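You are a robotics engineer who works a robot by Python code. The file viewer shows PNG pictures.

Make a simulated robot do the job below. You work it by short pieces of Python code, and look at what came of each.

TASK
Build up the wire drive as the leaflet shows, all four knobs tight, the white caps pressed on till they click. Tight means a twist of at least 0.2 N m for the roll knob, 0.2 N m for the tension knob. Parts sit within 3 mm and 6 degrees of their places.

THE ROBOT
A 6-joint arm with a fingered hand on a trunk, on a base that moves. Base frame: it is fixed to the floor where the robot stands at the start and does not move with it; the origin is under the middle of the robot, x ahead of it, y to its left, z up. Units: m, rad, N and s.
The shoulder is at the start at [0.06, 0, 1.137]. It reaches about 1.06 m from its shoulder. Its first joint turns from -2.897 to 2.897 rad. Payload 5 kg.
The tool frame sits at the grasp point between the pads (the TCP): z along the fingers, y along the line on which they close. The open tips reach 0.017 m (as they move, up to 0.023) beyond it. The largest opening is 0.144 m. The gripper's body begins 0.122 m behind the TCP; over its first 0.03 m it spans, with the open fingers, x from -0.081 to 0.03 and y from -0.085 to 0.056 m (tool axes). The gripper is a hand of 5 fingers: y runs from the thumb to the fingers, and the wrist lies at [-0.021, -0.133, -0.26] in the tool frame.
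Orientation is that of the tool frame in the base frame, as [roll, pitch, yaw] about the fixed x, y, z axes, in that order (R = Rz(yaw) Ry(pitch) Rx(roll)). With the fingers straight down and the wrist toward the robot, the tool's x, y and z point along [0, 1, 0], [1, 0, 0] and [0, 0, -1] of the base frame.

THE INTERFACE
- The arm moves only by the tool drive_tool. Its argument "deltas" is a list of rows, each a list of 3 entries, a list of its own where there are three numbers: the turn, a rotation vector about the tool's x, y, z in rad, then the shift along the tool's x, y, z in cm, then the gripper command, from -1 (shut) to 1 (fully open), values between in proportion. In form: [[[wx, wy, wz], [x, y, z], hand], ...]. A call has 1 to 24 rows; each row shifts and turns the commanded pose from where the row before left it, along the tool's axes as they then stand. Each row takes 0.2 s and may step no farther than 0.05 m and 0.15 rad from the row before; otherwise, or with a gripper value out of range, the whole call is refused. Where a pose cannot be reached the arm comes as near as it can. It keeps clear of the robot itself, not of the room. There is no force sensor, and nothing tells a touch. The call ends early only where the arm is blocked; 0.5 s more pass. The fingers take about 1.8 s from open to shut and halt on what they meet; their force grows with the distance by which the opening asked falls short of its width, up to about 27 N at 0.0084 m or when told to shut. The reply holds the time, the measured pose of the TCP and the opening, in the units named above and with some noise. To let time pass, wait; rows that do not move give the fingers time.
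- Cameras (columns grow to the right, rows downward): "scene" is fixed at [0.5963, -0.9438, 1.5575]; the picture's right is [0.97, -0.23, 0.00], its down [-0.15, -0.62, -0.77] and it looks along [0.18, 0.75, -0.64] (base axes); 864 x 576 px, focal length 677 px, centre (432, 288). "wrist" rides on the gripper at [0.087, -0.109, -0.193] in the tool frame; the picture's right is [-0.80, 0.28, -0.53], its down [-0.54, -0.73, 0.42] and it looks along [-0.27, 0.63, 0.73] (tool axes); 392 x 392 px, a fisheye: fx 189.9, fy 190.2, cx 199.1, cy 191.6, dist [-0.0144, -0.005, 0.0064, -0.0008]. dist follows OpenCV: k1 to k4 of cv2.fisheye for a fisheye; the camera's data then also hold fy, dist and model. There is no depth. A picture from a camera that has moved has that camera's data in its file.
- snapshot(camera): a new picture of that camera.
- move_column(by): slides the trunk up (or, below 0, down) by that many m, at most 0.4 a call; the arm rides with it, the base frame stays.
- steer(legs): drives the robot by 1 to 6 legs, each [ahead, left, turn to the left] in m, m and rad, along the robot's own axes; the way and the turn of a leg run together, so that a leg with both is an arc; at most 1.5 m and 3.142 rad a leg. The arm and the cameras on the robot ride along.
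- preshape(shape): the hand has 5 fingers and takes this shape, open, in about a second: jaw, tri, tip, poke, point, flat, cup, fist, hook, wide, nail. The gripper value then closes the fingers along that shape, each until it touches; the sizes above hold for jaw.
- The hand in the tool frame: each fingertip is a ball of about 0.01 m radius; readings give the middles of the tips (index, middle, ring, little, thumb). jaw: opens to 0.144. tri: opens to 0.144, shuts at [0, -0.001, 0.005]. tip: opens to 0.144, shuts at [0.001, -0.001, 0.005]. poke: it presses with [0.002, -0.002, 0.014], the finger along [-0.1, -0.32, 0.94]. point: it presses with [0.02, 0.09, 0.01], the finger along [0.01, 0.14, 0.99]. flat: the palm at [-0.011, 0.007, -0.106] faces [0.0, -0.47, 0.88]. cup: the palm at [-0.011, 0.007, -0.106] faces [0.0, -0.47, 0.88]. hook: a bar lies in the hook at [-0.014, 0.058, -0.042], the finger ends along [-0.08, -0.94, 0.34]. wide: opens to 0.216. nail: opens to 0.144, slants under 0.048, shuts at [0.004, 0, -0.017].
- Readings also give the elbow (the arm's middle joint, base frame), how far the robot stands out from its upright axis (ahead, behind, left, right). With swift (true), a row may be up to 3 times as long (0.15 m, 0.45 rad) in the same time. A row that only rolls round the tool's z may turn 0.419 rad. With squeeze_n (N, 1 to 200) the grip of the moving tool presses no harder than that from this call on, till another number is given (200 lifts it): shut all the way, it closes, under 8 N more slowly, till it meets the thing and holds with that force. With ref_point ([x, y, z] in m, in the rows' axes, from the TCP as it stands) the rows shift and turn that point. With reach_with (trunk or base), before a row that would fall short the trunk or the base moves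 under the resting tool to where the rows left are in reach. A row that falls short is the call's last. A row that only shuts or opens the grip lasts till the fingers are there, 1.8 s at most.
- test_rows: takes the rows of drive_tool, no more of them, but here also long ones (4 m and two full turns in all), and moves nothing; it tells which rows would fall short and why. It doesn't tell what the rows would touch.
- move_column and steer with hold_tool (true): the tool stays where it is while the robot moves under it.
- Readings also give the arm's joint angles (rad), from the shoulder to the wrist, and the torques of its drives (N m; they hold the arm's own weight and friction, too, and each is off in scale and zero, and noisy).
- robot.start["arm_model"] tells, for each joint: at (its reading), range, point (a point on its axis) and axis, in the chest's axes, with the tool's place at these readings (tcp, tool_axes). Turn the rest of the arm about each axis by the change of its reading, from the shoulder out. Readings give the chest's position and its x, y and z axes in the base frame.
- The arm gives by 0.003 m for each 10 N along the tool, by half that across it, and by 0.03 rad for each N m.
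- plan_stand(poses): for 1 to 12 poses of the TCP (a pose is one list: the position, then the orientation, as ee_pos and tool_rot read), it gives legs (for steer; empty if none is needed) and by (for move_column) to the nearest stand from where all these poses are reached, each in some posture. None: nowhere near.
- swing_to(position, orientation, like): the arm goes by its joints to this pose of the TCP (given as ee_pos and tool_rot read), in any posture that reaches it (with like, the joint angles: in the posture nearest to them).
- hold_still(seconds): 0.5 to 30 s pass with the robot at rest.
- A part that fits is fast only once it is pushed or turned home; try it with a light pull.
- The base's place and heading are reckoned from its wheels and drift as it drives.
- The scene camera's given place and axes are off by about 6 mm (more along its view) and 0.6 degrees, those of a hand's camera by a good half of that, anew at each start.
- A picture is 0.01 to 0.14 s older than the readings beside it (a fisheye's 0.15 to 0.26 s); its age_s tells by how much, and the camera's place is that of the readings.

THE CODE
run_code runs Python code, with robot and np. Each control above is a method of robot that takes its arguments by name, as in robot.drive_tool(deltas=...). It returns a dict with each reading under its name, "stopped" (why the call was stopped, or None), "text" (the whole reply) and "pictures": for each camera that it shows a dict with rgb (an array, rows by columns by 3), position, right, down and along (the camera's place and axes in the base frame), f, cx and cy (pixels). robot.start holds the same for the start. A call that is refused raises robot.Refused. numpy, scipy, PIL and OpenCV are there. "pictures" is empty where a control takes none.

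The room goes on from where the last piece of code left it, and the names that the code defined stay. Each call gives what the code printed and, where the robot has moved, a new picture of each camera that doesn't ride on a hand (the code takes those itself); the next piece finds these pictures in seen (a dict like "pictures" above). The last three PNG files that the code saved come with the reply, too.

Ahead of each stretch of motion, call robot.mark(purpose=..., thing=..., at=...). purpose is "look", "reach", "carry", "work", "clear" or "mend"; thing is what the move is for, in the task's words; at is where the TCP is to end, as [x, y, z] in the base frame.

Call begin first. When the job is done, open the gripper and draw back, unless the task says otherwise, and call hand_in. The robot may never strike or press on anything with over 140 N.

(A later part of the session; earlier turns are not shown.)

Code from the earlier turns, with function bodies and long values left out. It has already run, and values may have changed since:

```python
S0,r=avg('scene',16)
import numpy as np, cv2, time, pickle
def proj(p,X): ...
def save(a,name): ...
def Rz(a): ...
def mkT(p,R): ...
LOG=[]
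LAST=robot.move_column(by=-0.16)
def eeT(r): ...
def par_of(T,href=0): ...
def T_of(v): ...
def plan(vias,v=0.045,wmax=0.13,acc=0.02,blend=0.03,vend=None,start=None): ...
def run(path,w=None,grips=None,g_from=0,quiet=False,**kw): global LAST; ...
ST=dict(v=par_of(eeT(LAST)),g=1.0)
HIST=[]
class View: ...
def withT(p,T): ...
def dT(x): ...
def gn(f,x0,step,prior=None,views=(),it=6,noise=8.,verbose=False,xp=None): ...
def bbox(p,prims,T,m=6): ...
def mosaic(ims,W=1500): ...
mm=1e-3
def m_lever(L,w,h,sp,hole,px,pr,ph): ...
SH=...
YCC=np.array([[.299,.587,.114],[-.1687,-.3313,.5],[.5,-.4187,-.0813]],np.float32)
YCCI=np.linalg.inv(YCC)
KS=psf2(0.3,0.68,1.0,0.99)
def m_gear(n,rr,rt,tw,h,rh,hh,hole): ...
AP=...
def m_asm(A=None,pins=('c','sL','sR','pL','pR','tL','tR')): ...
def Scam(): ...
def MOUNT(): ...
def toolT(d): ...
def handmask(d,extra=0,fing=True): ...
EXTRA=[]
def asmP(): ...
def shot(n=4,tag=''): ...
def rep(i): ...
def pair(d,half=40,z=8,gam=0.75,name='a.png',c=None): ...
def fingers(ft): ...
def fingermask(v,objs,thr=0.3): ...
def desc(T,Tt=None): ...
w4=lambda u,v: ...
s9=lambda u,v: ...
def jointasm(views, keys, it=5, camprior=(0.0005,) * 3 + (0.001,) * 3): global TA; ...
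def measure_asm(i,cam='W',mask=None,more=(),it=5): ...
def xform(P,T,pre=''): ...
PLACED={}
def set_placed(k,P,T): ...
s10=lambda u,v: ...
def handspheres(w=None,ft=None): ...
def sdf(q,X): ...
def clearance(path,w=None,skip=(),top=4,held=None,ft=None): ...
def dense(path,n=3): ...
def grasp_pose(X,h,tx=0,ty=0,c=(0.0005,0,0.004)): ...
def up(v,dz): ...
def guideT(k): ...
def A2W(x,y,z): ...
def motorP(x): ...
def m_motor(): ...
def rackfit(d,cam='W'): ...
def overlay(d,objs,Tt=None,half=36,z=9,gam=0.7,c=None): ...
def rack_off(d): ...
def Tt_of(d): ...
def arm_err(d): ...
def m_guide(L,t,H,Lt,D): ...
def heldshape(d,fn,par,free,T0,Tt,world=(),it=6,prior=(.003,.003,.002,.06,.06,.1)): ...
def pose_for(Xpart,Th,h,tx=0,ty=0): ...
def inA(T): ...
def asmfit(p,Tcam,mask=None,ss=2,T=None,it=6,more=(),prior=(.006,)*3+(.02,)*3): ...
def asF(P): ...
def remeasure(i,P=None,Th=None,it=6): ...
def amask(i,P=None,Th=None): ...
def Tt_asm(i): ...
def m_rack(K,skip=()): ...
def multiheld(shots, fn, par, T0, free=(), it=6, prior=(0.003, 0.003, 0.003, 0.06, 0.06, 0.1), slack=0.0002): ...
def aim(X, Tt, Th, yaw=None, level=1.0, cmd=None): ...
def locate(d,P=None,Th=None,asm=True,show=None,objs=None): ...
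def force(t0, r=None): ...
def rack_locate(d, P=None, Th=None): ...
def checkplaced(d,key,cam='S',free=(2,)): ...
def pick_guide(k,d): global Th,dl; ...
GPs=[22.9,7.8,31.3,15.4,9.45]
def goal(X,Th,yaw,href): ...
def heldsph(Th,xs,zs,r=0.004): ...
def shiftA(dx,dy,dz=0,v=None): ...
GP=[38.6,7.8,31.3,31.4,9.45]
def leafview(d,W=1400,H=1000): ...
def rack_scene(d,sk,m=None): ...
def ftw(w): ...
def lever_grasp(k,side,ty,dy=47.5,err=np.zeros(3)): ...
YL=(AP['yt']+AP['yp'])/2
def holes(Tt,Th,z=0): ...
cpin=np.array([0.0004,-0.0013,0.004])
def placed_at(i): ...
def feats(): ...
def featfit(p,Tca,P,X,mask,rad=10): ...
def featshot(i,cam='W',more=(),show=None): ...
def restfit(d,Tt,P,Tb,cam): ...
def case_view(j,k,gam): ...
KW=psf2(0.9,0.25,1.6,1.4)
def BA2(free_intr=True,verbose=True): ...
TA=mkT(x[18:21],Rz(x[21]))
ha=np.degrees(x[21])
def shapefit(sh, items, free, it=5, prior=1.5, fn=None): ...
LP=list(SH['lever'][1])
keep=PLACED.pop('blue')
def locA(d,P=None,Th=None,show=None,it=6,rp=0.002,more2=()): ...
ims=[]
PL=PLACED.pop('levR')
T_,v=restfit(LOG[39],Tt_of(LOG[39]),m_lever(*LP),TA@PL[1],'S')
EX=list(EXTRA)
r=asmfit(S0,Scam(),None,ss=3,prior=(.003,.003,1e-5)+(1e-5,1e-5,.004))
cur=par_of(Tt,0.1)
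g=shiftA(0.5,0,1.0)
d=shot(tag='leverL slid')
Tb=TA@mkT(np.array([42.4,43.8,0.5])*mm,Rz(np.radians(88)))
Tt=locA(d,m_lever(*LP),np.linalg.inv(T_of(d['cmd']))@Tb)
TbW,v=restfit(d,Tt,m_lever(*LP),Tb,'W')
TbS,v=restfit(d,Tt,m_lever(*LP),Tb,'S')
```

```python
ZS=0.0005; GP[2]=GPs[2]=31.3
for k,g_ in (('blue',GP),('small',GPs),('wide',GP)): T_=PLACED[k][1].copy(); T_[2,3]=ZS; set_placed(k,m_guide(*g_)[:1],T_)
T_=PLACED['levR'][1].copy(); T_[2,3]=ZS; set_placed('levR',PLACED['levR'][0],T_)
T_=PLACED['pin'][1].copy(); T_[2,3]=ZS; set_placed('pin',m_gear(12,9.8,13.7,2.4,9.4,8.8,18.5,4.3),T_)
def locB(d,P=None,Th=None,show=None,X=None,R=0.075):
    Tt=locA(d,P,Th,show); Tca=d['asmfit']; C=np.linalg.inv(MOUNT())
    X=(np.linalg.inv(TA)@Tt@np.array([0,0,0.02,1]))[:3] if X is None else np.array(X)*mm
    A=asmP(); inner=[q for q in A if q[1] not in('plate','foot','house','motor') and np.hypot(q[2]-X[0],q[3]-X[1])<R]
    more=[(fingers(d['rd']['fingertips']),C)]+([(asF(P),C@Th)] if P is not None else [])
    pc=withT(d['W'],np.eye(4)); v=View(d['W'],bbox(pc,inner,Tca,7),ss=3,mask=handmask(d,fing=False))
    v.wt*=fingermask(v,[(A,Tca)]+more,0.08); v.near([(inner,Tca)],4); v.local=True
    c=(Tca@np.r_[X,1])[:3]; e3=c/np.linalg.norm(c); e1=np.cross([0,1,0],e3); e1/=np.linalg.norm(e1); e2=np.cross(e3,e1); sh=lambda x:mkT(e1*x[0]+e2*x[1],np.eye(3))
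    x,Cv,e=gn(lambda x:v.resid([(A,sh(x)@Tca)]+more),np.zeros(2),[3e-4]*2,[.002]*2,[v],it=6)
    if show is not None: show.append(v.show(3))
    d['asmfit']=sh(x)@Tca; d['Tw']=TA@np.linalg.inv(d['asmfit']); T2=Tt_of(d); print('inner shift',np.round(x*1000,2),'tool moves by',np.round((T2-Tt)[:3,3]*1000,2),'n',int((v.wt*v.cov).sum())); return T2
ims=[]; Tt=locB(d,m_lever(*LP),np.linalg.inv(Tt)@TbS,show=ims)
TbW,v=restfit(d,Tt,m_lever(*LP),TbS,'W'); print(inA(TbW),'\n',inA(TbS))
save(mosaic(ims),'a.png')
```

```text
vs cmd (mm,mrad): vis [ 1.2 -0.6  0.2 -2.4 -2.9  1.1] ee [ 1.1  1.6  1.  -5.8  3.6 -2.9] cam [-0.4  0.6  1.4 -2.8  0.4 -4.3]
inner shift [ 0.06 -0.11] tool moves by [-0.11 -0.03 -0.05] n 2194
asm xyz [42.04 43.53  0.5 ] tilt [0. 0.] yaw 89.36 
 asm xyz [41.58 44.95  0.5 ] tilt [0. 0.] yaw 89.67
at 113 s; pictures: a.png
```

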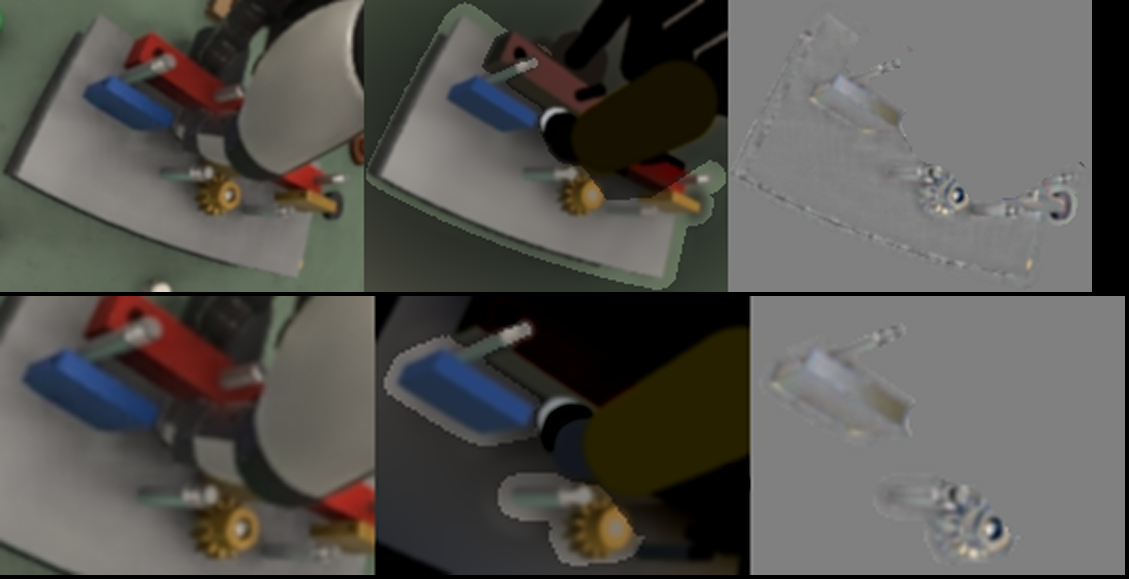

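```python
g=grasp_pose(A2W(41.6,41.7,14.3)-arm_err(d)*0.7,ha-0.3,0,-14,c=cpin)
run(plan([g],v=0.004,acc=0.003,wmax=0.04))
run([g],w=0,squeeze_n=18); run([g],w=0)
dg=shot(tag='leverL regripped'); Ttg=locA(dg,m_lever(*LP),np.linalg.inv(T_of(g))@TbS)
TbS2,v=restfit(dg,Ttg,m_lever(*LP),TbS,'S'); TbW2,v=restfit(dg,Ttg,m_lever(*LP),TbS,'W'); print('S',inA(TbS2),'\nW',inA(TbW2))
Thq,par,e,vs=multiheld([(dg,Ttg,[(asmP(),TA)],'WS')],m_lever,LP,np.linalg.inv(Ttg)@TbS2,prior=(.002,.002,.002,.02,.02,.02)); print(desc(Thq),inA(Ttg@Thq),e)
print('pinch in lever',(np.linalg.inv(Thq)@np.r_[cpin,1])[:3]*1000)
save(mosaic(overlay(dg,[(m_lever(*LP),TbS2)],Tt=Ttg,half=36,z=7,c=A2W(30,50,15)),1500),'a.png')
```

```text
t=114.4 pos=[ 0.7672 -0.0462  0.8912] h=9.6 tilt=(-0.03,-14.09) err_mm=[0.9 1.2 0.4] err_h=-0.12 w=0.0279 idx=[0.0014 0.0247 0.0053] th=[ 0.0002 -0.0255  0.0041] stop=None
t=115.7 pos=[ 0.7677 -0.0466  0.8913] h=9.6 tilt=(-0.03,-14.04) err_mm=[1.4 0.8 0.5] err_h=-0.12 w=0.0146 idx=[0.0021 0.0154 0.0057] th=[-0.0001 -0.0201  0.004 ] stop=None
t=116.3 pos=[ 0.7677 -0.0465  0.8914] h=9.6 tilt=(-0.03,-14.04) err_mm=[1.4 0.9 0.6] err_h=-0.12 w=0.0134 idx=[0.0021 0.0154 0.0057] th=[-0.0001 -0.0201  0.004 ] stop=None
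vs cmd (mm,mrad): vis [ 1.1 -0.6  0.3  0.5 -1.5  0.2] ee [ 1.4  0.9  0.6 -2.1 -0.6 -0.7] cam [-1.3  1.   0.5 -1.2 -1.6 -2.2]
S asm xyz [41.11 45.38  0.5 ] tilt [0. 0.] yaw 91.92 
W asm xyz [42.   43.63  0.5 ] tilt [0. 0.] yaw 91.79
tool xyz [ 6.18 -3.14 15.85] tilt(axis in tool x,y) [-13.9   2.8] yaw 92.1 asm xyz [40.09 44.26  1.59] tilt [ 2.67 -0.09] yaw 91.75 4.3614935874938965
pinch in lever [-2.7705 -1.1262 12.9744]
at 116 s; pictures: scene, a.png
```

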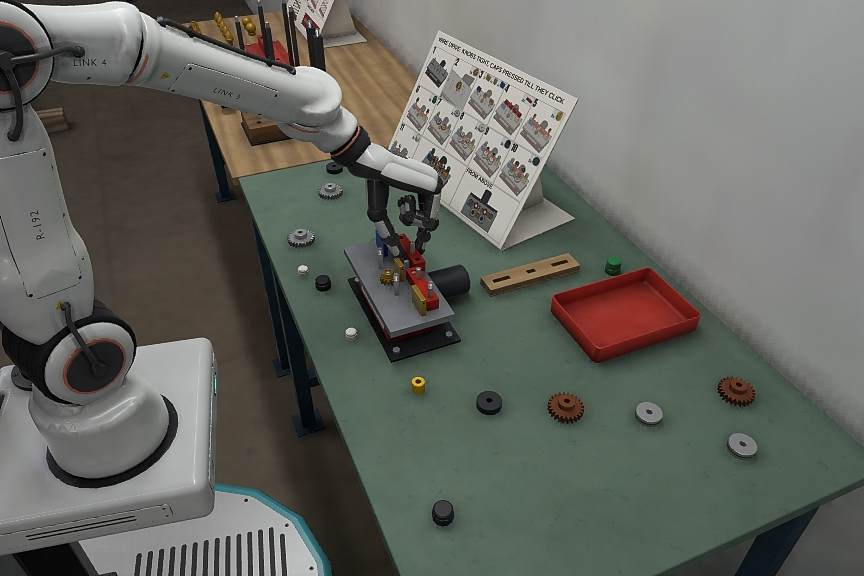

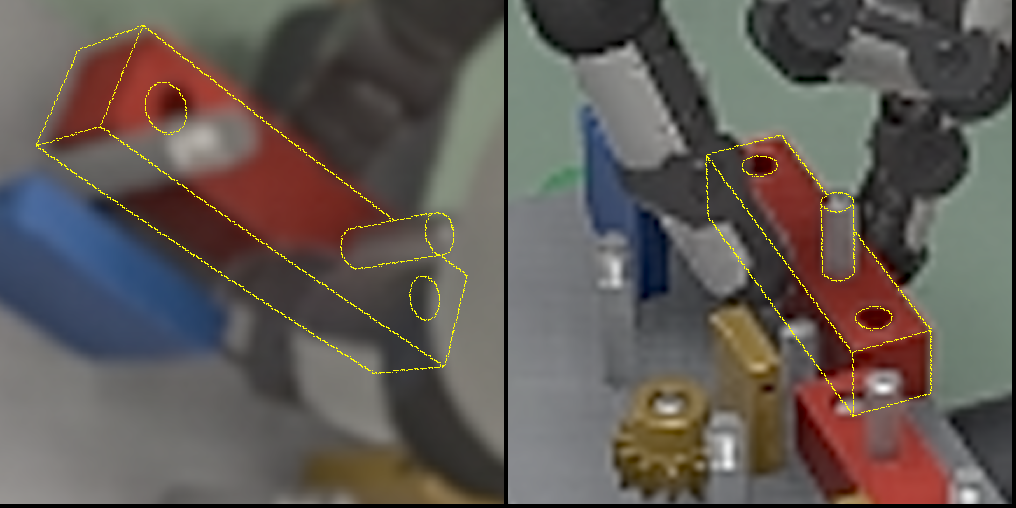

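```python
Th=Thq; p0=ST['v'].copy()
g=aim(A2W(AP['xp'],YL+0.15,51.5),Ttg,Th,ha+90); print(np.degrees(g[3:]))
a_=p0.copy(); a_[2]=g[2]+0.004
path=plan([a_,up(g,0.004),g],v=0.015,acc=0.006,blend=[0.004,0.003],vend=0.002)
print(len(path),clearance(dense(path),ft=LAST['fingertips'],held=heldsph(Th,(-34,-20,0,20,34),(9.5,),0.0095)))
robot.mark(purpose='mend',thing='red lever',at=(g[:3]-[0,0,0.05]).tolist())
run(path)
d=shot(tag='leverL over stud 2'); ims=[]; Tt=locB(d,m_lever(*LP),Th)
for k in range(2): Th,par,e,vs=multiheld([(d,Tt,[(asmP(),TA)],'WS')],m_lever,LP,Th,prior=(.002,.002,.002,.02,.02,.02)); print(desc(Th),inA(Tt@Th),e,holes(Tt,Th))
save(mosaic(overlay(d,[(m_lever(*LP),Tt@Th),(m_asm(),TA)],Tt=Tt,half=38,z=9,c=(Tt@Th)[:3,3]+[0,0.008,0.005]),1500),'a.png')
```

```text
[  7.3369  -2.75   -14.06  ]
8 [('_tL', 0.5, 'held', 0), ('_ttL', 1.0, 'held', 10), ('plate', 1.2, 'held', 0), ('_pL', 2.6, 'held', 0)]
t=118.3 pos=[ 0.75   -0.0446  0.9416] h=7.6 tilt=(-2.67,-14.04) err_mm=[0.1 0.  0.8] err_h=0.24 w=0.0130 idx=[0.0026 0.017  0.0061] th=[-0.0001 -0.02    0.0038] stop=None
vs cmd (mm,mrad): vis [ 0.4 -1.4  0.8  4.4  0.1 -0.1] ee [0.1 0.  0.8 4.1 1.4 0.4] cam [-0.7  0.9  1.4  6.6  0.5 -0.5]
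inner shift [-0.12 -0.03] tool moves by [ 0.02 -0.1   0.08] n 2151
tool xyz [ 5.95 -2.3  16.27] tilt(axis in tool x,y) [-13.9   1.3] yaw 90.7 asm xyz [25.28 48.71 51.69] tilt [-1.41  0.08] yaw 88.89 4.1592607498168945 [array([24.62, 14.92, 51.72]), array([25.93, 82.51, 51.66])]
tool xyz [ 5.96 -2.21 16.35] tilt(axis in tool x,y) [-13.9   0.8] yaw 90.7 asm xyz [25.37 48.7  51.61] tilt [-1.82  0.08] yaw 88.86 4.13255500793457 [array([24.7 , 14.91, 51.64]), array([26.04, 82.5 , 51.59])]
at 118 s; pictures: scene, a.png
```

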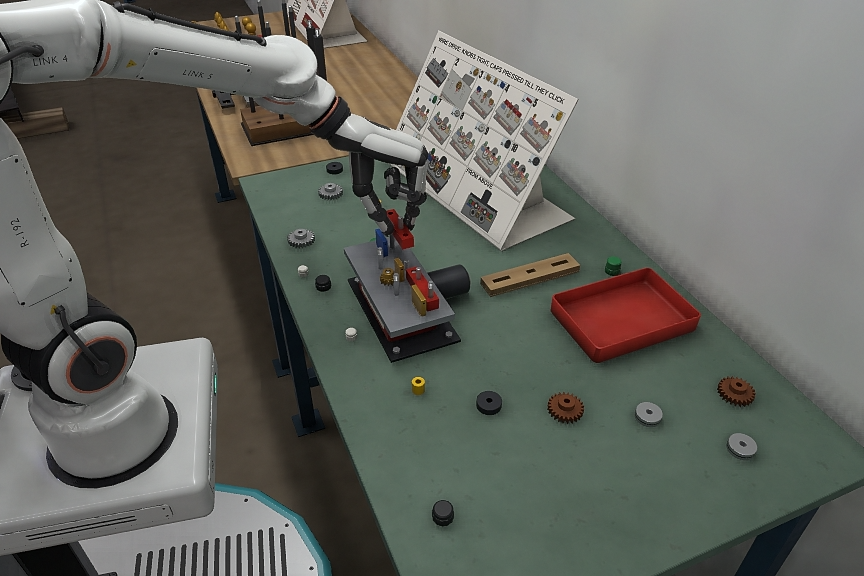

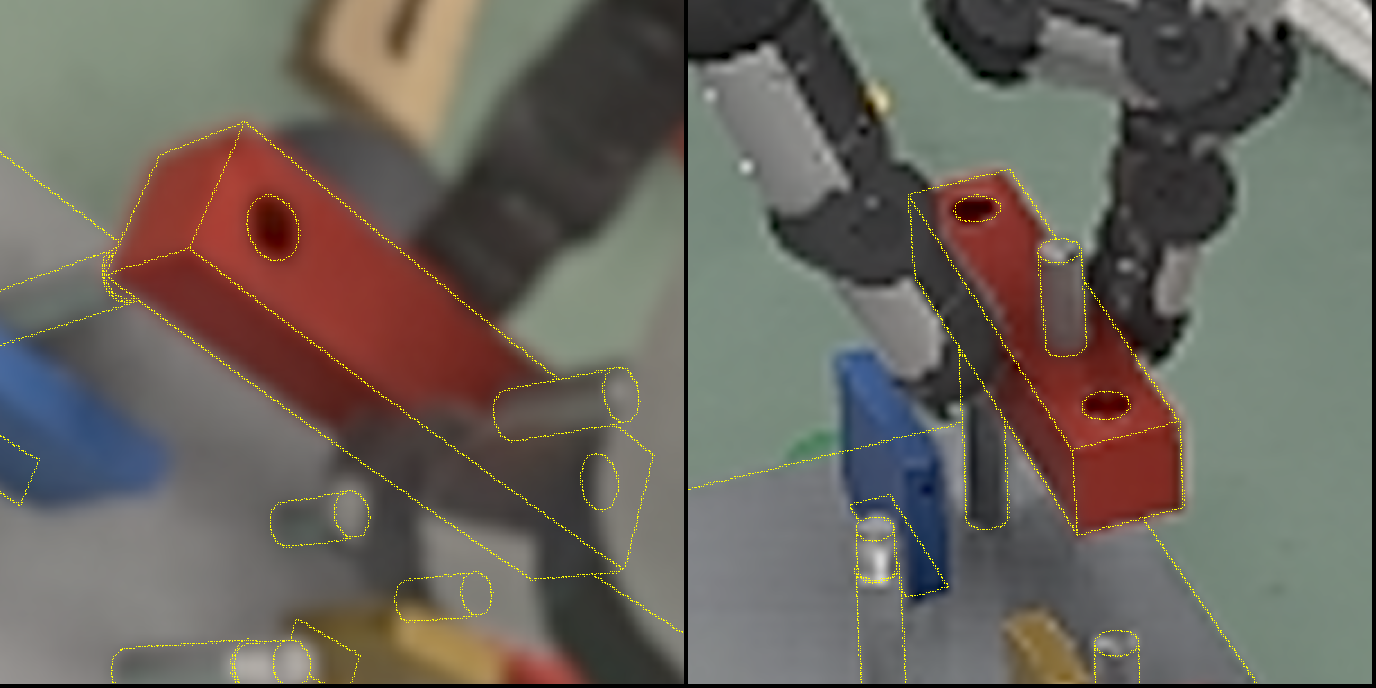

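```python
g=aim(A2W(AP['xp'],YL+0.1,50.3),Tt,Th,ha+90,level=0.9)
run([(ST['v']+g)/2,g]); shp=(d,Tt,[(asmP(),TA)],'WS'); ftp=np.array(d['rd']['fingertips'])
d=shot(tag='leverL at stud 2'); Tt=locB(d,m_lever(*LP),Th); print('same Th',holes(Tt,Th),'fingers moved',np.abs(ftp-d['rd']['fingertips'])[[0,4]].max())
Th2,par,e,vs=multiheld([(d,Tt,[(asmP(),TA)],'WS')],m_lever,LP,Th,prior=(.001,.001,.001,.01,.01,.01)); print(desc(Th2),inA(Tt@Th2),e,holes(Tt,Th2))
```

```text
t=118.9 pos=[ 0.7513 -0.0434  0.9399] h=9.1 tilt=(-1.01,-14.09) err_mm=[1.2 0.1 0.4] err_h=0.18 w=0.0130 idx=[0.0026 0.017  0.0061] th=[-0.0001 -0.02    0.0038] stop=None
vs cmd (mm,mrad): vis [ 0.9 -1.8 -0.4 -6.7 -3.5  0.5] ee [ 1.2  0.1  0.4  3.2  0.9 -0.6] cam [-1.9  2.5  0.6  1.9  2.6 -1.6]
inner shift [-0.17 -0.19] tool moves by [-0.08 -0.23  0.09] n 2114
same Th [array([25.15, 15.45, 49.11]), array([25.84, 83.04, 49.14])] fingers moved 0.0
tool xyz [ 6.19 -2.8  15.4 ] tilt(axis in tool x,y) [-13.9   1.6] yaw 91.0 asm xyz [24.89 49.71 49.98] tilt [ 0.42 -0.05] yaw 89.71 4.006134986877441 [array([24.72, 15.91, 49.95]), array([25.07, 83.51, 50.01])]
at 119 s; pictures: scene
```

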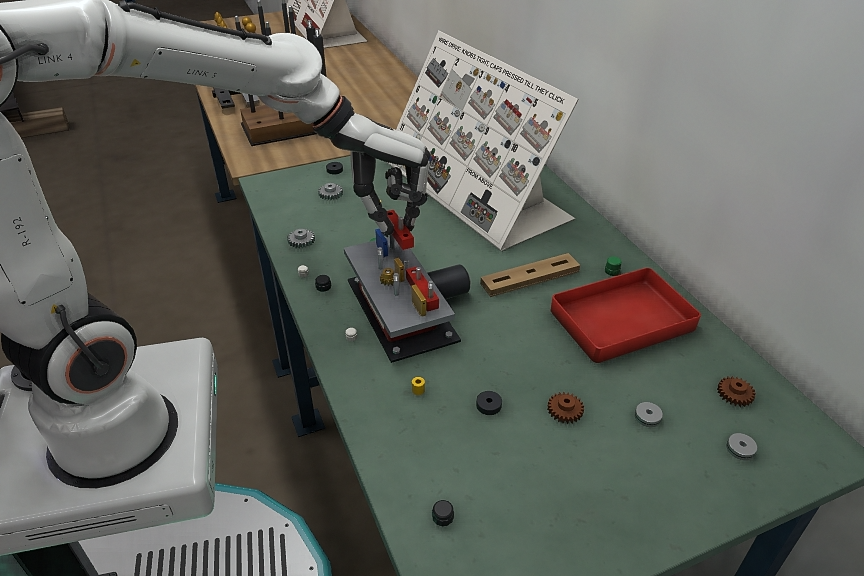

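```python
Th=Th2; t0=LAST['joint torques']
run(plan([up(ST['v'],-0.0062)],v=0.002,acc=0.002)); print(force(t0))
d=shot(tag='leverL probe'); Tt=locA(d,m_lever(*LP),Th)
Th2,par,e,vs=multiheld([(d,Tt,[(asmP(),TA)],'WS')],m_lever,LP,Th,prior=(.002,.002,.002,.02,.06,.02)); print(desc(Th2),inA(Tt@Th2),e,holes(Tt,Th2))
pair(d,half=36,z=6,c=(Tt@Th)[:3,3]);
```

```text
t=120.1 pos=[ 0.7509 -0.0433  0.934 ] h=8.9 tilt=(-0.89,-13.92) err_mm=[0.8 0.2 0.7] err_h=0.01 w=0.0131 idx=[0.0026 0.017  0.0061] th=[-0.0001 -0.02    0.0038] stop=None
[ 1.8 -3.8  3.3]
vs cmd (mm,mrad): vis [ 1.3 -2.9 -0.1  2.3 -0.1  0.3] ee [0.8 0.2 0.7 0.2 2.9 2.4] cam [-1.  -0.1  0.9  1.1  0.1 -0.3]
tool xyz [ 7.   -2.8  14.63] tilt(axis in tool x,y) [-19.2   2.2] yaw 91.1 asm xyz [25.17 49.72 44.58] tilt [ 1.05 -5.51] yaw 90.35 4.109095573425293 [array([25.37, 16.08, 41.33]), array([24.96, 83.36, 47.84])]
at 120 s; pictures: scene, a.png
```

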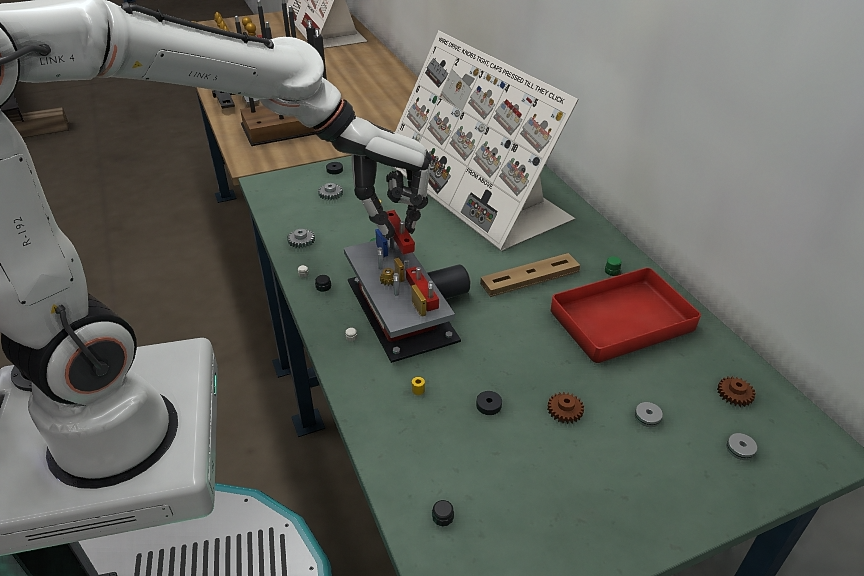

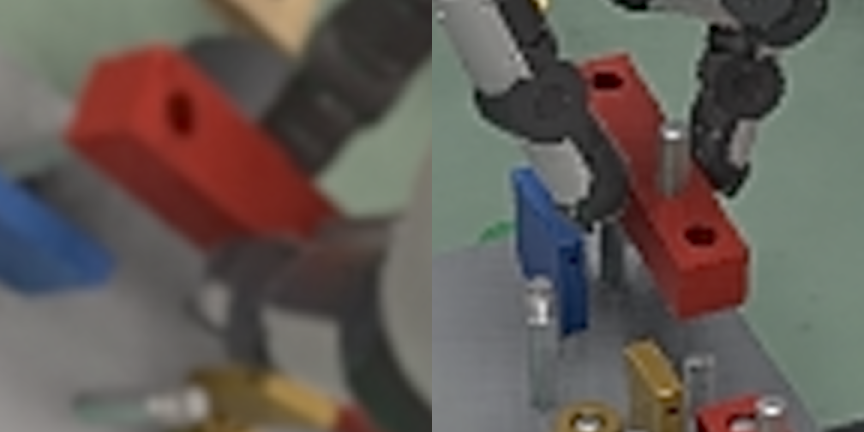

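```python
Thp=Th2; Ttp=Tt
def local_shift(d,cam,Tt,objs,moving,X,rad,excl=()):
    # 2D shift (px) of the objects 'moving' near the base point X
    Tc=Tt@MOUNT() if cam=='W' else Scam(); C=np.linalg.inv(Tc); p=d[cam]; pc=withT(p,np.eye(4)); c=(C@np.r_[X,1])[:3]; uv=proj(pc,c)
    v=View(p,(*(uv-rad-4),*(uv+rad+5)),ss=6); yy,xx=np.mgrid[v.box[1]:v.box[3],v.box[0]:v.box[2]]; v.wt*=np.hypot(xx-uv[0],yy-uv[1])<rad
    oth=[(fingers(d['rd']['fingertips']),C@Tt)]+[(P,C@T) for P,T in objs]; v.wt*=fingermask(v,oth+[(P,C@T) for P,T in moving],0.15)
    e3=c/np.linalg.norm(c); ez=C[:3,2]; e2=ez-e3*(ez@e3); e2/=np.linalg.norm(e2); e1=np.cross(e3,e2); sh=lambda x:mkT(e1*x[0]+e2*x[1],np.eye(3))
    x,Cv,e=gn(lambda x:v.resid(oth+[(P,sh(x)@C@T) for P,T in moving]),np.zeros(2),[2.5e-4]*2,[.002]*2,[],it=6)
    return x*1000,np.sqrt(np.diag(Cv))*1000,TA[:3,:3].T@Tc[:3,:3]@e1,v
ims=[]
for j,Tq in ((len(LOG)-2,Th),(len(LOG)-1,Thp)):
    dd=LOG[j]; T_=Tt_of(dd); B=T_@Tq; print(dd['tag'],holes(T_,Tq))
    stud=[q for q in m_asm() if q[1] in('_tL','_ttL')]; rest=[q for q in asmP() if q[1] not in('_tL','_ttL')]
    for cam in 'WS':
        a=local_shift(dd,cam,T_,[(rest,TA),(m_lever(*LP),B)],[(stud,TA)],A2W(AP['xp'],AP['yt'],26 if cam=='W' else 12),9 if cam=='W' else 7)
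        b=local_shift(dd,cam,T_,[(asmP(),TA)],[(m_lever(*LP),B)],(B@np.array([LP[3]/2*mm,0,LP[2]*mm,1]))[:3],5.5 if cam=='W' else 4)
        print(' ',cam,'stud',np.round(a[0],2),np.round(a[1],2),'hole',np.round(b[0],2),np.round(b[1],2),'dir',np.round(a[2],2)); ims+=[a[3].show(4),b[3].show(4)]
save(mosaic(ims),'a.png')
```

```text
leverL at stud 2 [array([24.72, 15.91, 49.95]), array([25.07, 83.51, 50.01])]
  W stud [-0.09 -1.55] [0.15 0.57] hole [-0.07  0.05] [0.11 0.08] dir [-0.67 -0.74  0.  ]
  S stud [ 0.5  -0.71] [0.06 0.24] hole [-0.91  0.09] [0.09 0.05] dir [ 0.94 -0.33 -0.  ]
leverL probe [array([25.37, 16.08, 41.33]), array([24.96, 83.36, 47.84])]
  W stud [-1.03 -1.3 ] [0.17 0.43] hole [-0.1   0.06] [0.11 0.08] dir [-0.66 -0.75  0.  ]
  S stud [ 0.55 -0.87] [0.14 0.31] hole [-0.25  1.51] [0.08 0.06] dir [ 0.94 -0.33 -0.  ]
at 120 s; pictures: a.png
```

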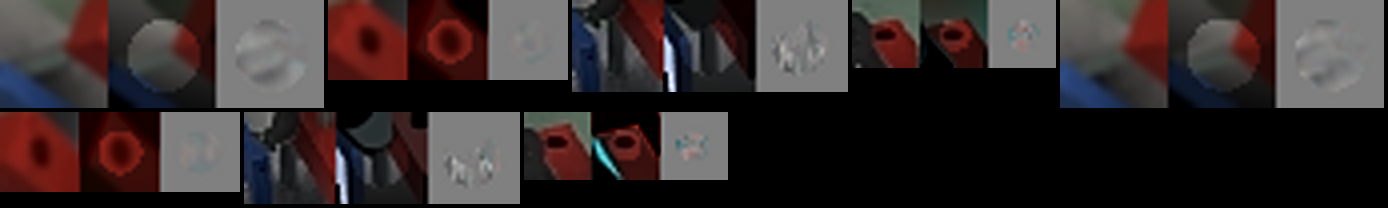

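```python
lib10=r'''
def _resid(s,objs):
    out,lam=s.basis(objs); n=s.w*s.h; w0=s.wt.astype(np.float32); w=(w0*s.rw).ravel()
    G=lambda a,sg:cv2.GaussianBlur(a,(0,0),sg,borderType=cv2.BORDER_CONSTANT)
    SG=2.6 if s.fish else 2.2; key=w0.tobytes()
    if getattr(s,'_key',None)!=key:
        s._key=key; s._den=G(w0,SG)+1e-4; im=s.img if s.fish else cv2.GaussianBlur(s.img,(0,0),0.65)
        Y=im@YCC.T; s._lp=0.93*G(Y*w0[...,None],SG)/s._den[...,None]; s._Y=(Y-s._lp).reshape(-1,3); s._im=im
    Y=s._Y; fit=np.zeros_like(Y); keep=[i for i,o in enumerate(out) if o.any()]; lam=lam[keep]
    for Kp,ch in zip(KW if s.fish else KS2,([0],[1,2])):
        Bs=[]
        for i in keep:
            b=cv2.filter2D(out[i],-1,Kp,borderType=cv2.BORDER_REPLICATE); Bs.append((b-0.93*G(b*w0,SG)/s._den).ravel())
        Bm=np.stack(Bs,0); Bw=Bm*w
        c=np.linalg.solve((Bw@Bm.T).astype(np.float64)+np.diag(lam*0.15),Bw@Y[:,ch]); fit[:,ch]=Bm.T@c
    s.res=((Y-fit)@YCCI.T).reshape(s.h,s.w,3); s.fit=s._im-s.res
    return ((Y-fit)*2.0*np.sqrt(w)[:,None]).ravel()
def _reweight(s,c=None):
    e=(s.res**2).mean(-1); c=9 if s.fish else 13
    s.rw=(1/(1+cv2.GaussianBlur(e,(0,0),1.0)/c**2)).astype(np.float32)
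View.resid=_resid; View.reweight=_reweight
KS2=tuple(cv2.GaussianBlur(k,(0,0),0.65,borderType=cv2.BORDER_CONSTANT) for k in KS)
'''
open('lib10.py','w').write(lib10); exec(lib10)
def asmfit(p,Tcam,mask=None,ss=2,T=None,it=6,more=(),prior=(.006,)*3+(.02,)*3):
    T=TA if T is None else T; P=asmP(); nearP=[q for q in P if q[1] not in('foot','house','motor')]
    q=withT(p,Tcam); v=View(p,bbox(q,nearP,T,7),ss=ss,mask=mask); Tc=np.linalg.inv(Tcam)@T; more=list(more)
    v.near([(nearP,Tc)],6)
    if more: v.wt*=fingermask(v,[(P,Tc)]+more,0.05)
    f=lambda x: v.resid([(P,Tc@dT(x))]+more)
    x,C,e=gn(f,np.zeros(6),[4e-4]*3+[.004,.008,.004],prior,[v],it=it)
    return dict(T=Tc@dT(x),C=C,e=e,v=v,x=x)
t=time.time(); ims=[]; n=len(LOG)
for j,Tq in ((n-3,Th),(n-2,Th),(n-1,Thp)):
    dd=LOG[j]; T_=locA(dd,m_lever(*LP),Tq,show=ims,it=7)
    for pert in ((0,0,0),(1e-3,-1e-3,1e-3)):
        T2,par,e,vs=multiheld([(dd,T_,[(asmP(),TA)],'WS')],m_lever,LP,mkT(pert,np.eye(3))@Tq,prior=(.003,.003,.003,.03,.05,.03)); print('  ',desc(T2),inA(T_@T2),'%.2f'%e,holes(T_,T2))
ims+=[v.show(4) for v in vs]
print(time.time()-t); save(mosaic(ims[2:]),'a.png')
```

```text
vs cmd (mm,mrad): vis [ 0.5 -1.5  0.   4.3 -0.4  0.5] ee [0.1 0.  0.8 4.1 1.4 0.4] cam [-0.7  0.9  1.4  6.6  0.5 -0.5]
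   tool xyz [ 6.16 -2.36 15.76] tilt(axis in tool x,y) [-13.9   1.1] yaw 91.0 asm xyz [25.29 49.09 51.32] tilt [-1.59  0.07] yaw 89.18 3.49 [array([24.8 , 15.3 , 51.35]), array([25.77, 82.89, 51.3 ])]
   tool xyz [ 6.2  -2.53 15.65] tilt(axis in tool x,y) [-14.    1.7] yaw 91.1 asm xyz [25.11 49.17 51.41] tilt [-0.98 -0.03] yaw 89.26 3.44 [array([24.67, 15.37, 51.39]), array([25.55, 82.96, 51.44])]
vs cmd (mm,mrad): vis [ 0.7 -1.7 -0.4 -5.2 -3.6  2.2] ee [ 1.2  0.1  0.4  3.2  0.9 -0.6] cam [-1.9  2.5  0.6  1.9  2.6 -1.6]
   tool xyz [ 6.19 -2.71 15.6 ] tilt(axis in tool x,y) [-13.9   2. ] yaw 91.0 asm xyz [24.96 50.1  49.73] tilt [ 0.74 -0.1 ] yaw 89.76 3.47 [array([24.82, 16.3 , 49.67]), array([25.1 , 83.9 , 49.78])]
   tool xyz [ 6.26 -2.71 15.6 ] tilt(axis in tool x,y) [-14.   2.] yaw 91.0 asm xyz [24.96 50.17 49.71] tilt [ 0.77 -0.18] yaw 89.82 3.43 [array([24.85, 16.37, 49.61]), array([25.07, 83.97, 49.82])]
vs cmd (mm,mrad): vis [ 0.6 -2.2  1.   2.4 -0.5  2.2] ee [0.8 0.2 0.7 0.2 2.9 2.4] cam [-1.  -0.1  0.9  1.1  0.1 -0.3]
   tool xyz [ 7.73 -2.29 15.31] tilt(axis in tool x,y) [-20.7   2.4] yaw 91.8 asm xyz [25.09 51.12 44.9 ] tilt [ 1.29 -7.26] yaw 91.06 3.57 [array([25.7, 17.6, 40.6]), array([24.47, 84.64, 49.19])]
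   tool xyz [ 7.73 -2.24 15.35] tilt(axis in tool x,y) [-20.6   2.5] yaw 91.8 asm xyz [25.14 51.11 44.86] tilt [ 1.32 -7.19] yaw 91.04 3.54 [array([25.75, 17.59, 40.6 ]), array([24.53, 84.64, 49.12])]
123.34285473823547
at 120 s; pictures: a.png
```

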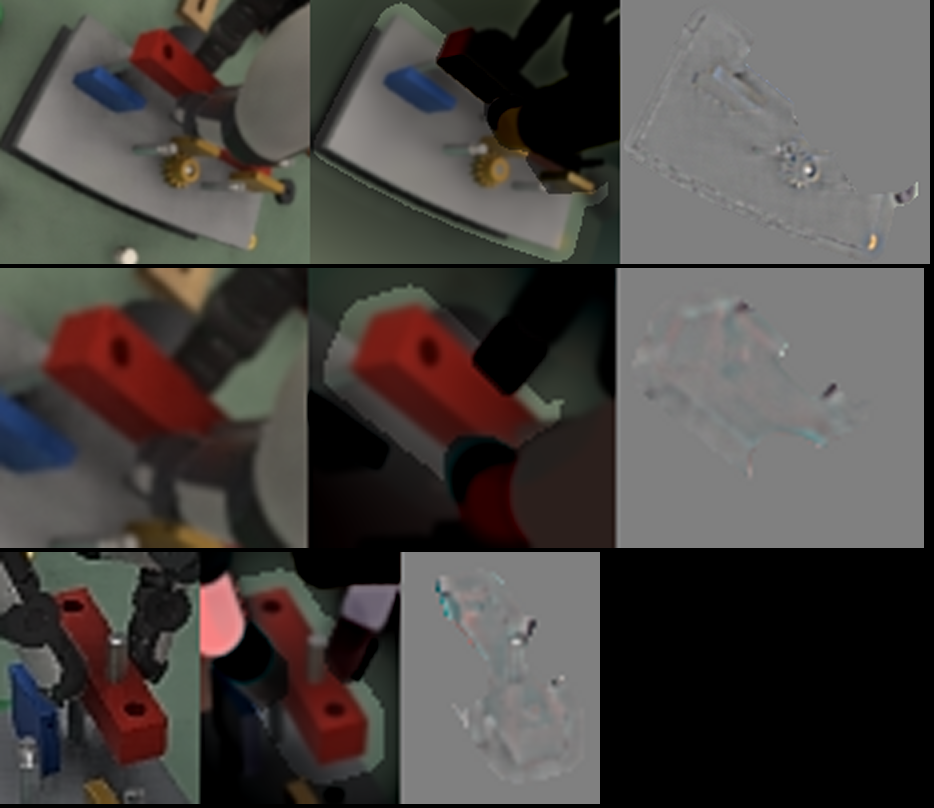

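```python
import inspect
d=LOG[-1]; print(d['tag'],len(LOG),ST)
print(desc(T2,T_)); print(holes(T_,T2)); print(rep(len(LOG)-1) if False else '')
PL=m_lever(*LP)
a,b,_,_=pair(d,half=56,z=7,name='a.png',c=A2W(25,55,45))
o=overlay(d,[(PL,T_@T2),(asmP(),TA)],T_,half=56,z=7,c=A2W(25,55,45)); save(np.hstack(o),'b.png')
save(d['S']['rgb'],'c.png')
for h in HIST[-8:]: print(np.round(h['v'][:3],4),np.round(np.degrees(h['v'][3:]),1),h['rd']['time_s'],h['rd']['joint torques'])
```

```text
leverL probe 51 {'v': array([ 0.7501, -0.0435,  0.9333,  0.155 , -0.0185, -0.2454]), 'g': -1.0}
tool xyz [ 7.73 -2.24 15.35] tilt(axis in tool x,y) [-20.6   2.5] yaw 91.8 | base [ 0.7481 -0.0423  0.9175] tilt [ 2.6 -6.9] yaw 101.1
[array([25.75, 17.59, 40.6 ]), array([24.53, 84.64, 49.12])]

[ 0.768  -0.0522  0.8889] [ 9.  0. -9.] 111.6 [-1.7, -17.35, -0.32, -13.39, -1.33, -1.01, 0.26]
[ 0.768  -0.0522  0.8889] [ 9.  0. -9.] 113.1 [-2.41, -18.39, -0.17, -13.46, -1.43, -0.99, 0.33]
[ 0.7663 -0.0474  0.8908] [  9.8   0.  -14. ] 114.4 [-1.53, -18.29, -0.22, -13.54, -1.57, -0.81, 0.27]
[ 0.7663 -0.0474  0.8908] [  9.8   0.  -14. ] 115.7 [-2.44, -19.33, -0.14, -13.67, -1.63, -0.67, 0.32]
[ 0.7663 -0.0474  0.8908] [  9.8   0.  -14. ] 116.3 [-2.1, -19.03, -0.24, -13.46, -1.62, -0.81, 0.28]
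[ 0.7499 -0.0446  0.9408] [  7.3  -2.7 -14.1] 118.3 [-1.85, -16.72, -0.26, -14.76, -1.9, -0.96, 0.28]
[ 0.7501 -0.0435  0.9395] [  8.9  -1.1 -14.1] 118.9 [-1.9, -17.26, -0.23, -14.65, -1.85, -1.03, 0.3]
[ 0.7501 -0.0435  0.9333] [  8.9  -1.1 -14.1] 120.1 [-4.82, -15.92, -0.31, -12.84, -0.94, -1.23, 0.53]
at 120 s; pictures: a.png, b.png, c.png
```

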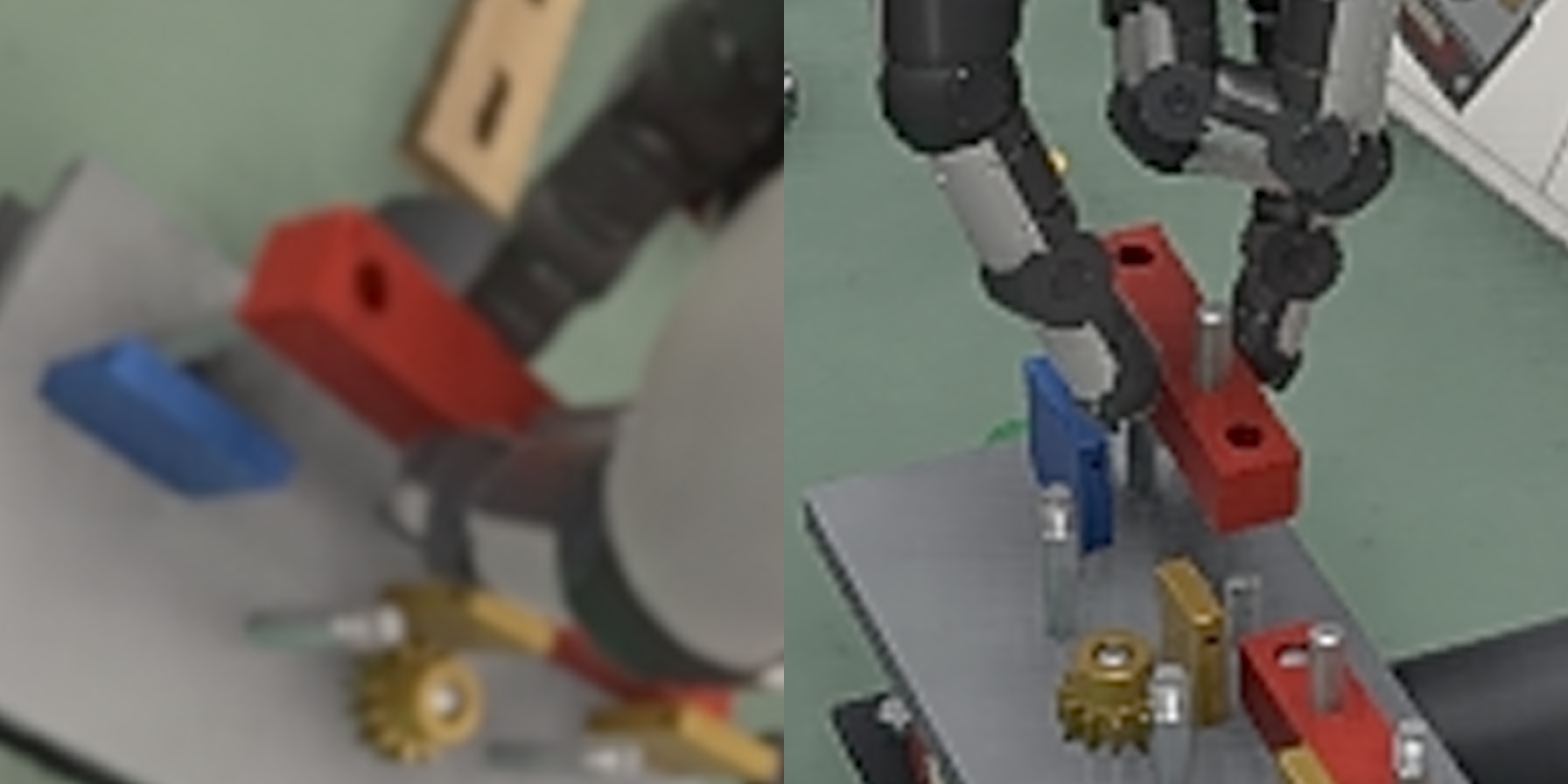

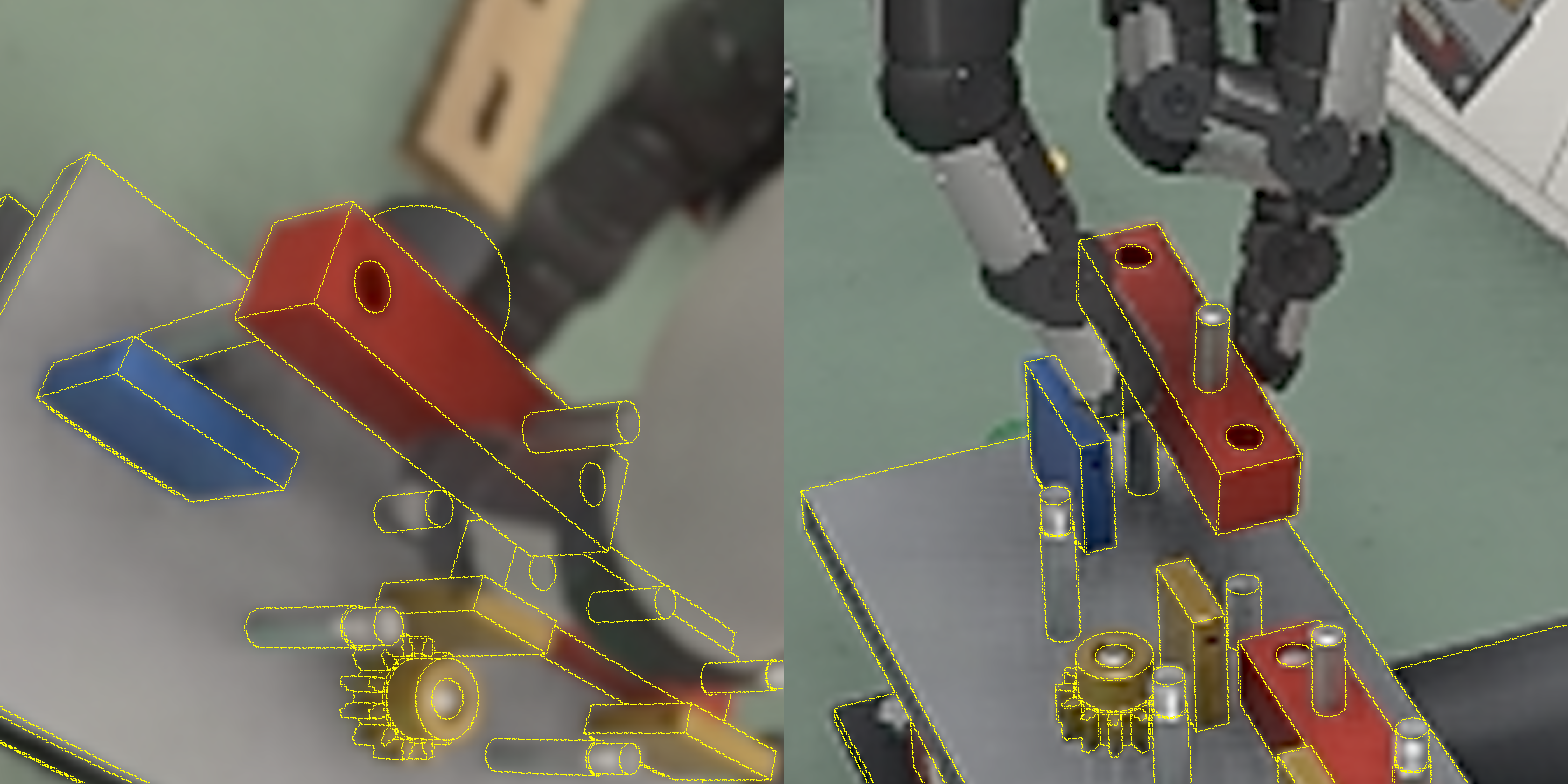

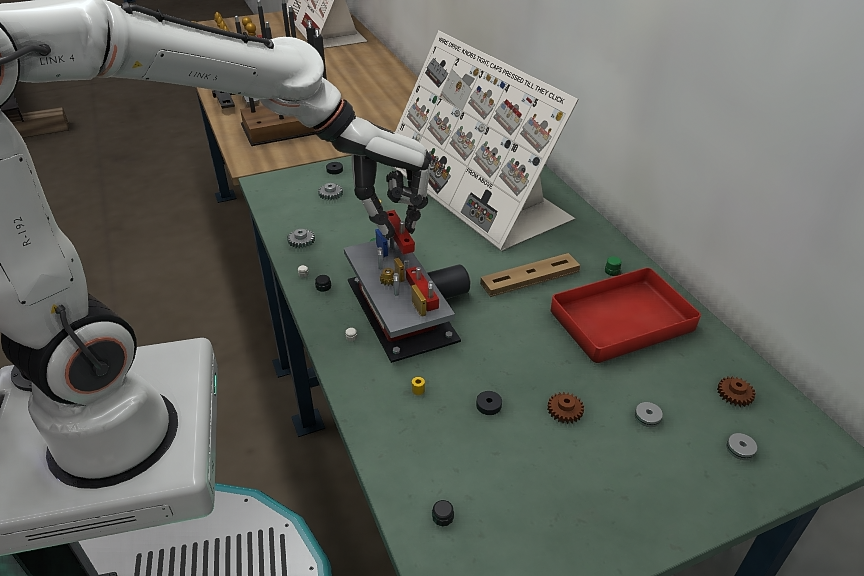

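```python
def lever_goal(Tt,Th,outer,inner,z):
    o=np.array(outer,float); i_=np.array(inner,float); e=(o-i_)/np.linalg.norm(o-i_); c=o-e*LP[3]/2
    return aim(A2W(c[0],c[1],z),Tt,Th,yaw=np.degrees(np.arctan2(e[1],e[0])+np.arctan2(TA[1,0],TA[0,0])))
# the arm is pushed up ~1 mm by the contact: use the free-air error from the previous shot
e_free=arm_err(LOG[-2]); e_now=arm_err(LOG[-1]); print(LOG[-2]['tag'],e_free*1000,e_now*1000)
Tfree=T_.copy(); Tfree[:3,3]+=e_free-e_now
g=lever_goal(Tfree,T2,(26.1,82.8),(25.4,16),52.0); print(np.round(g[:3],4),np.degrees(g[3:]))
path=plan([up(ST['v'],0.004),g],v=0.02,acc=0.012,blend=0.004); print(len(path))
print(clearance(dense(path),ft=np.array(LAST['fingertips']),top=5))
for x in path: print(holes(T_of(x)@np.linalg.inv(T_of(ST['v']))@Tfree if False else mkT(T_of(x)[:3,3]+e_free,T_of(x)[:3,:3]@T_of(ST['v'])[:3,:3].T@T_[:3,:3]),T2))
```

```text
leverL at stud 2 [ 0.7085 -1.665  -0.4045] [ 0.5564 -2.2199  1.0376]
[ 0.7501 -0.044   0.942 ] [  6.6919  -2.624  -21.2218]
3
[('_tsL', 17.4, 'F_tn', 0), ('blueg', 19.7, 'F_t0', 0), ('_sL', 22.2, 'F_tn', 0), ('_ttL', 26.5, 'F_i0', 0), ('_tL', 29.1, 'F_i0', 0)]
[array([25.91, 17.59, 44.57]), array([25.02, 84.81, 51.66])]
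[array([25.58, 15.86, 49.78]), array([25.85, 83.43, 51.73])]
[array([25.44, 15.25, 51.75]), array([26.15, 82.85, 51.78])]
at 120 s; pictures: none, as the robot has not moved
```

```python
robot.mark(purpose='mend',thing='left red lever',at=g[:3].tolist())
run(path,squeeze_n=18)
d=shot(4,'leverL at stud 3'); t_free=np.array(LAST['joint torques'])
show=[]; Tt=locB(d,PL,T2,show)
Th,_,e,vs=multiheld([(d,Tt,[(asmP(),TA)],'WS')],m_lever,LP,T2)
print(desc(Th,Tt),e); print(holes(Tt,Th),inA(Tt@Th))
save(np.hstack(overlay(d,[(PL,Tt@Th),(asmP(),TA)],Tt,half=48,z=8,c=A2W(25,60,50))),'b.png'); save(mosaic([v.show(3) for v in vs]),'c.png')
pair(d,half=48,z=8,c=A2W(25,60,50));
```

```text
t=121.2 pos=[ 0.7509 -0.0427  0.943 ] h=6.5 tilt=(-2.73,-21.08) err_mm=[0.8 1.3 1. ] err_h=-0.21 w=0.0131 idx=[0.0026 0.017  0.0061] th=[ 0.001  -0.0189  0.0042] stop=None
vs cmd (mm,mrad): vis [ 0.7 -1.3  0.6 -1.  -2.3  1.3] ee [ 0.8  1.3  1.  -3.6 -1.8  2.4] cam [-0.  -0.1  0.6 -3.3 -1.4 -1.4]
inner shift [-0.03 -0.07] tool moves by [-0.04 -0.06  0.02] n 2336
tool xyz [ 7.19 -1.91 16.03] tilt(axis in tool x,y) [-16.1   1.3] yaw 90.3 | base [ 0.7495 -0.0446  0.925 ] tilt [-1.9  4.6] yaw 97.7 3.7169482707977295
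[array([24.77, 14.94, 55.22]), array([27.53, 82.24, 49.56])] asm xyz [26.15 48.59 52.39] tilt [-1.1   4.84] yaw 87.65
at 121 s; pictures: scene, b.png, c.png, a.png
```

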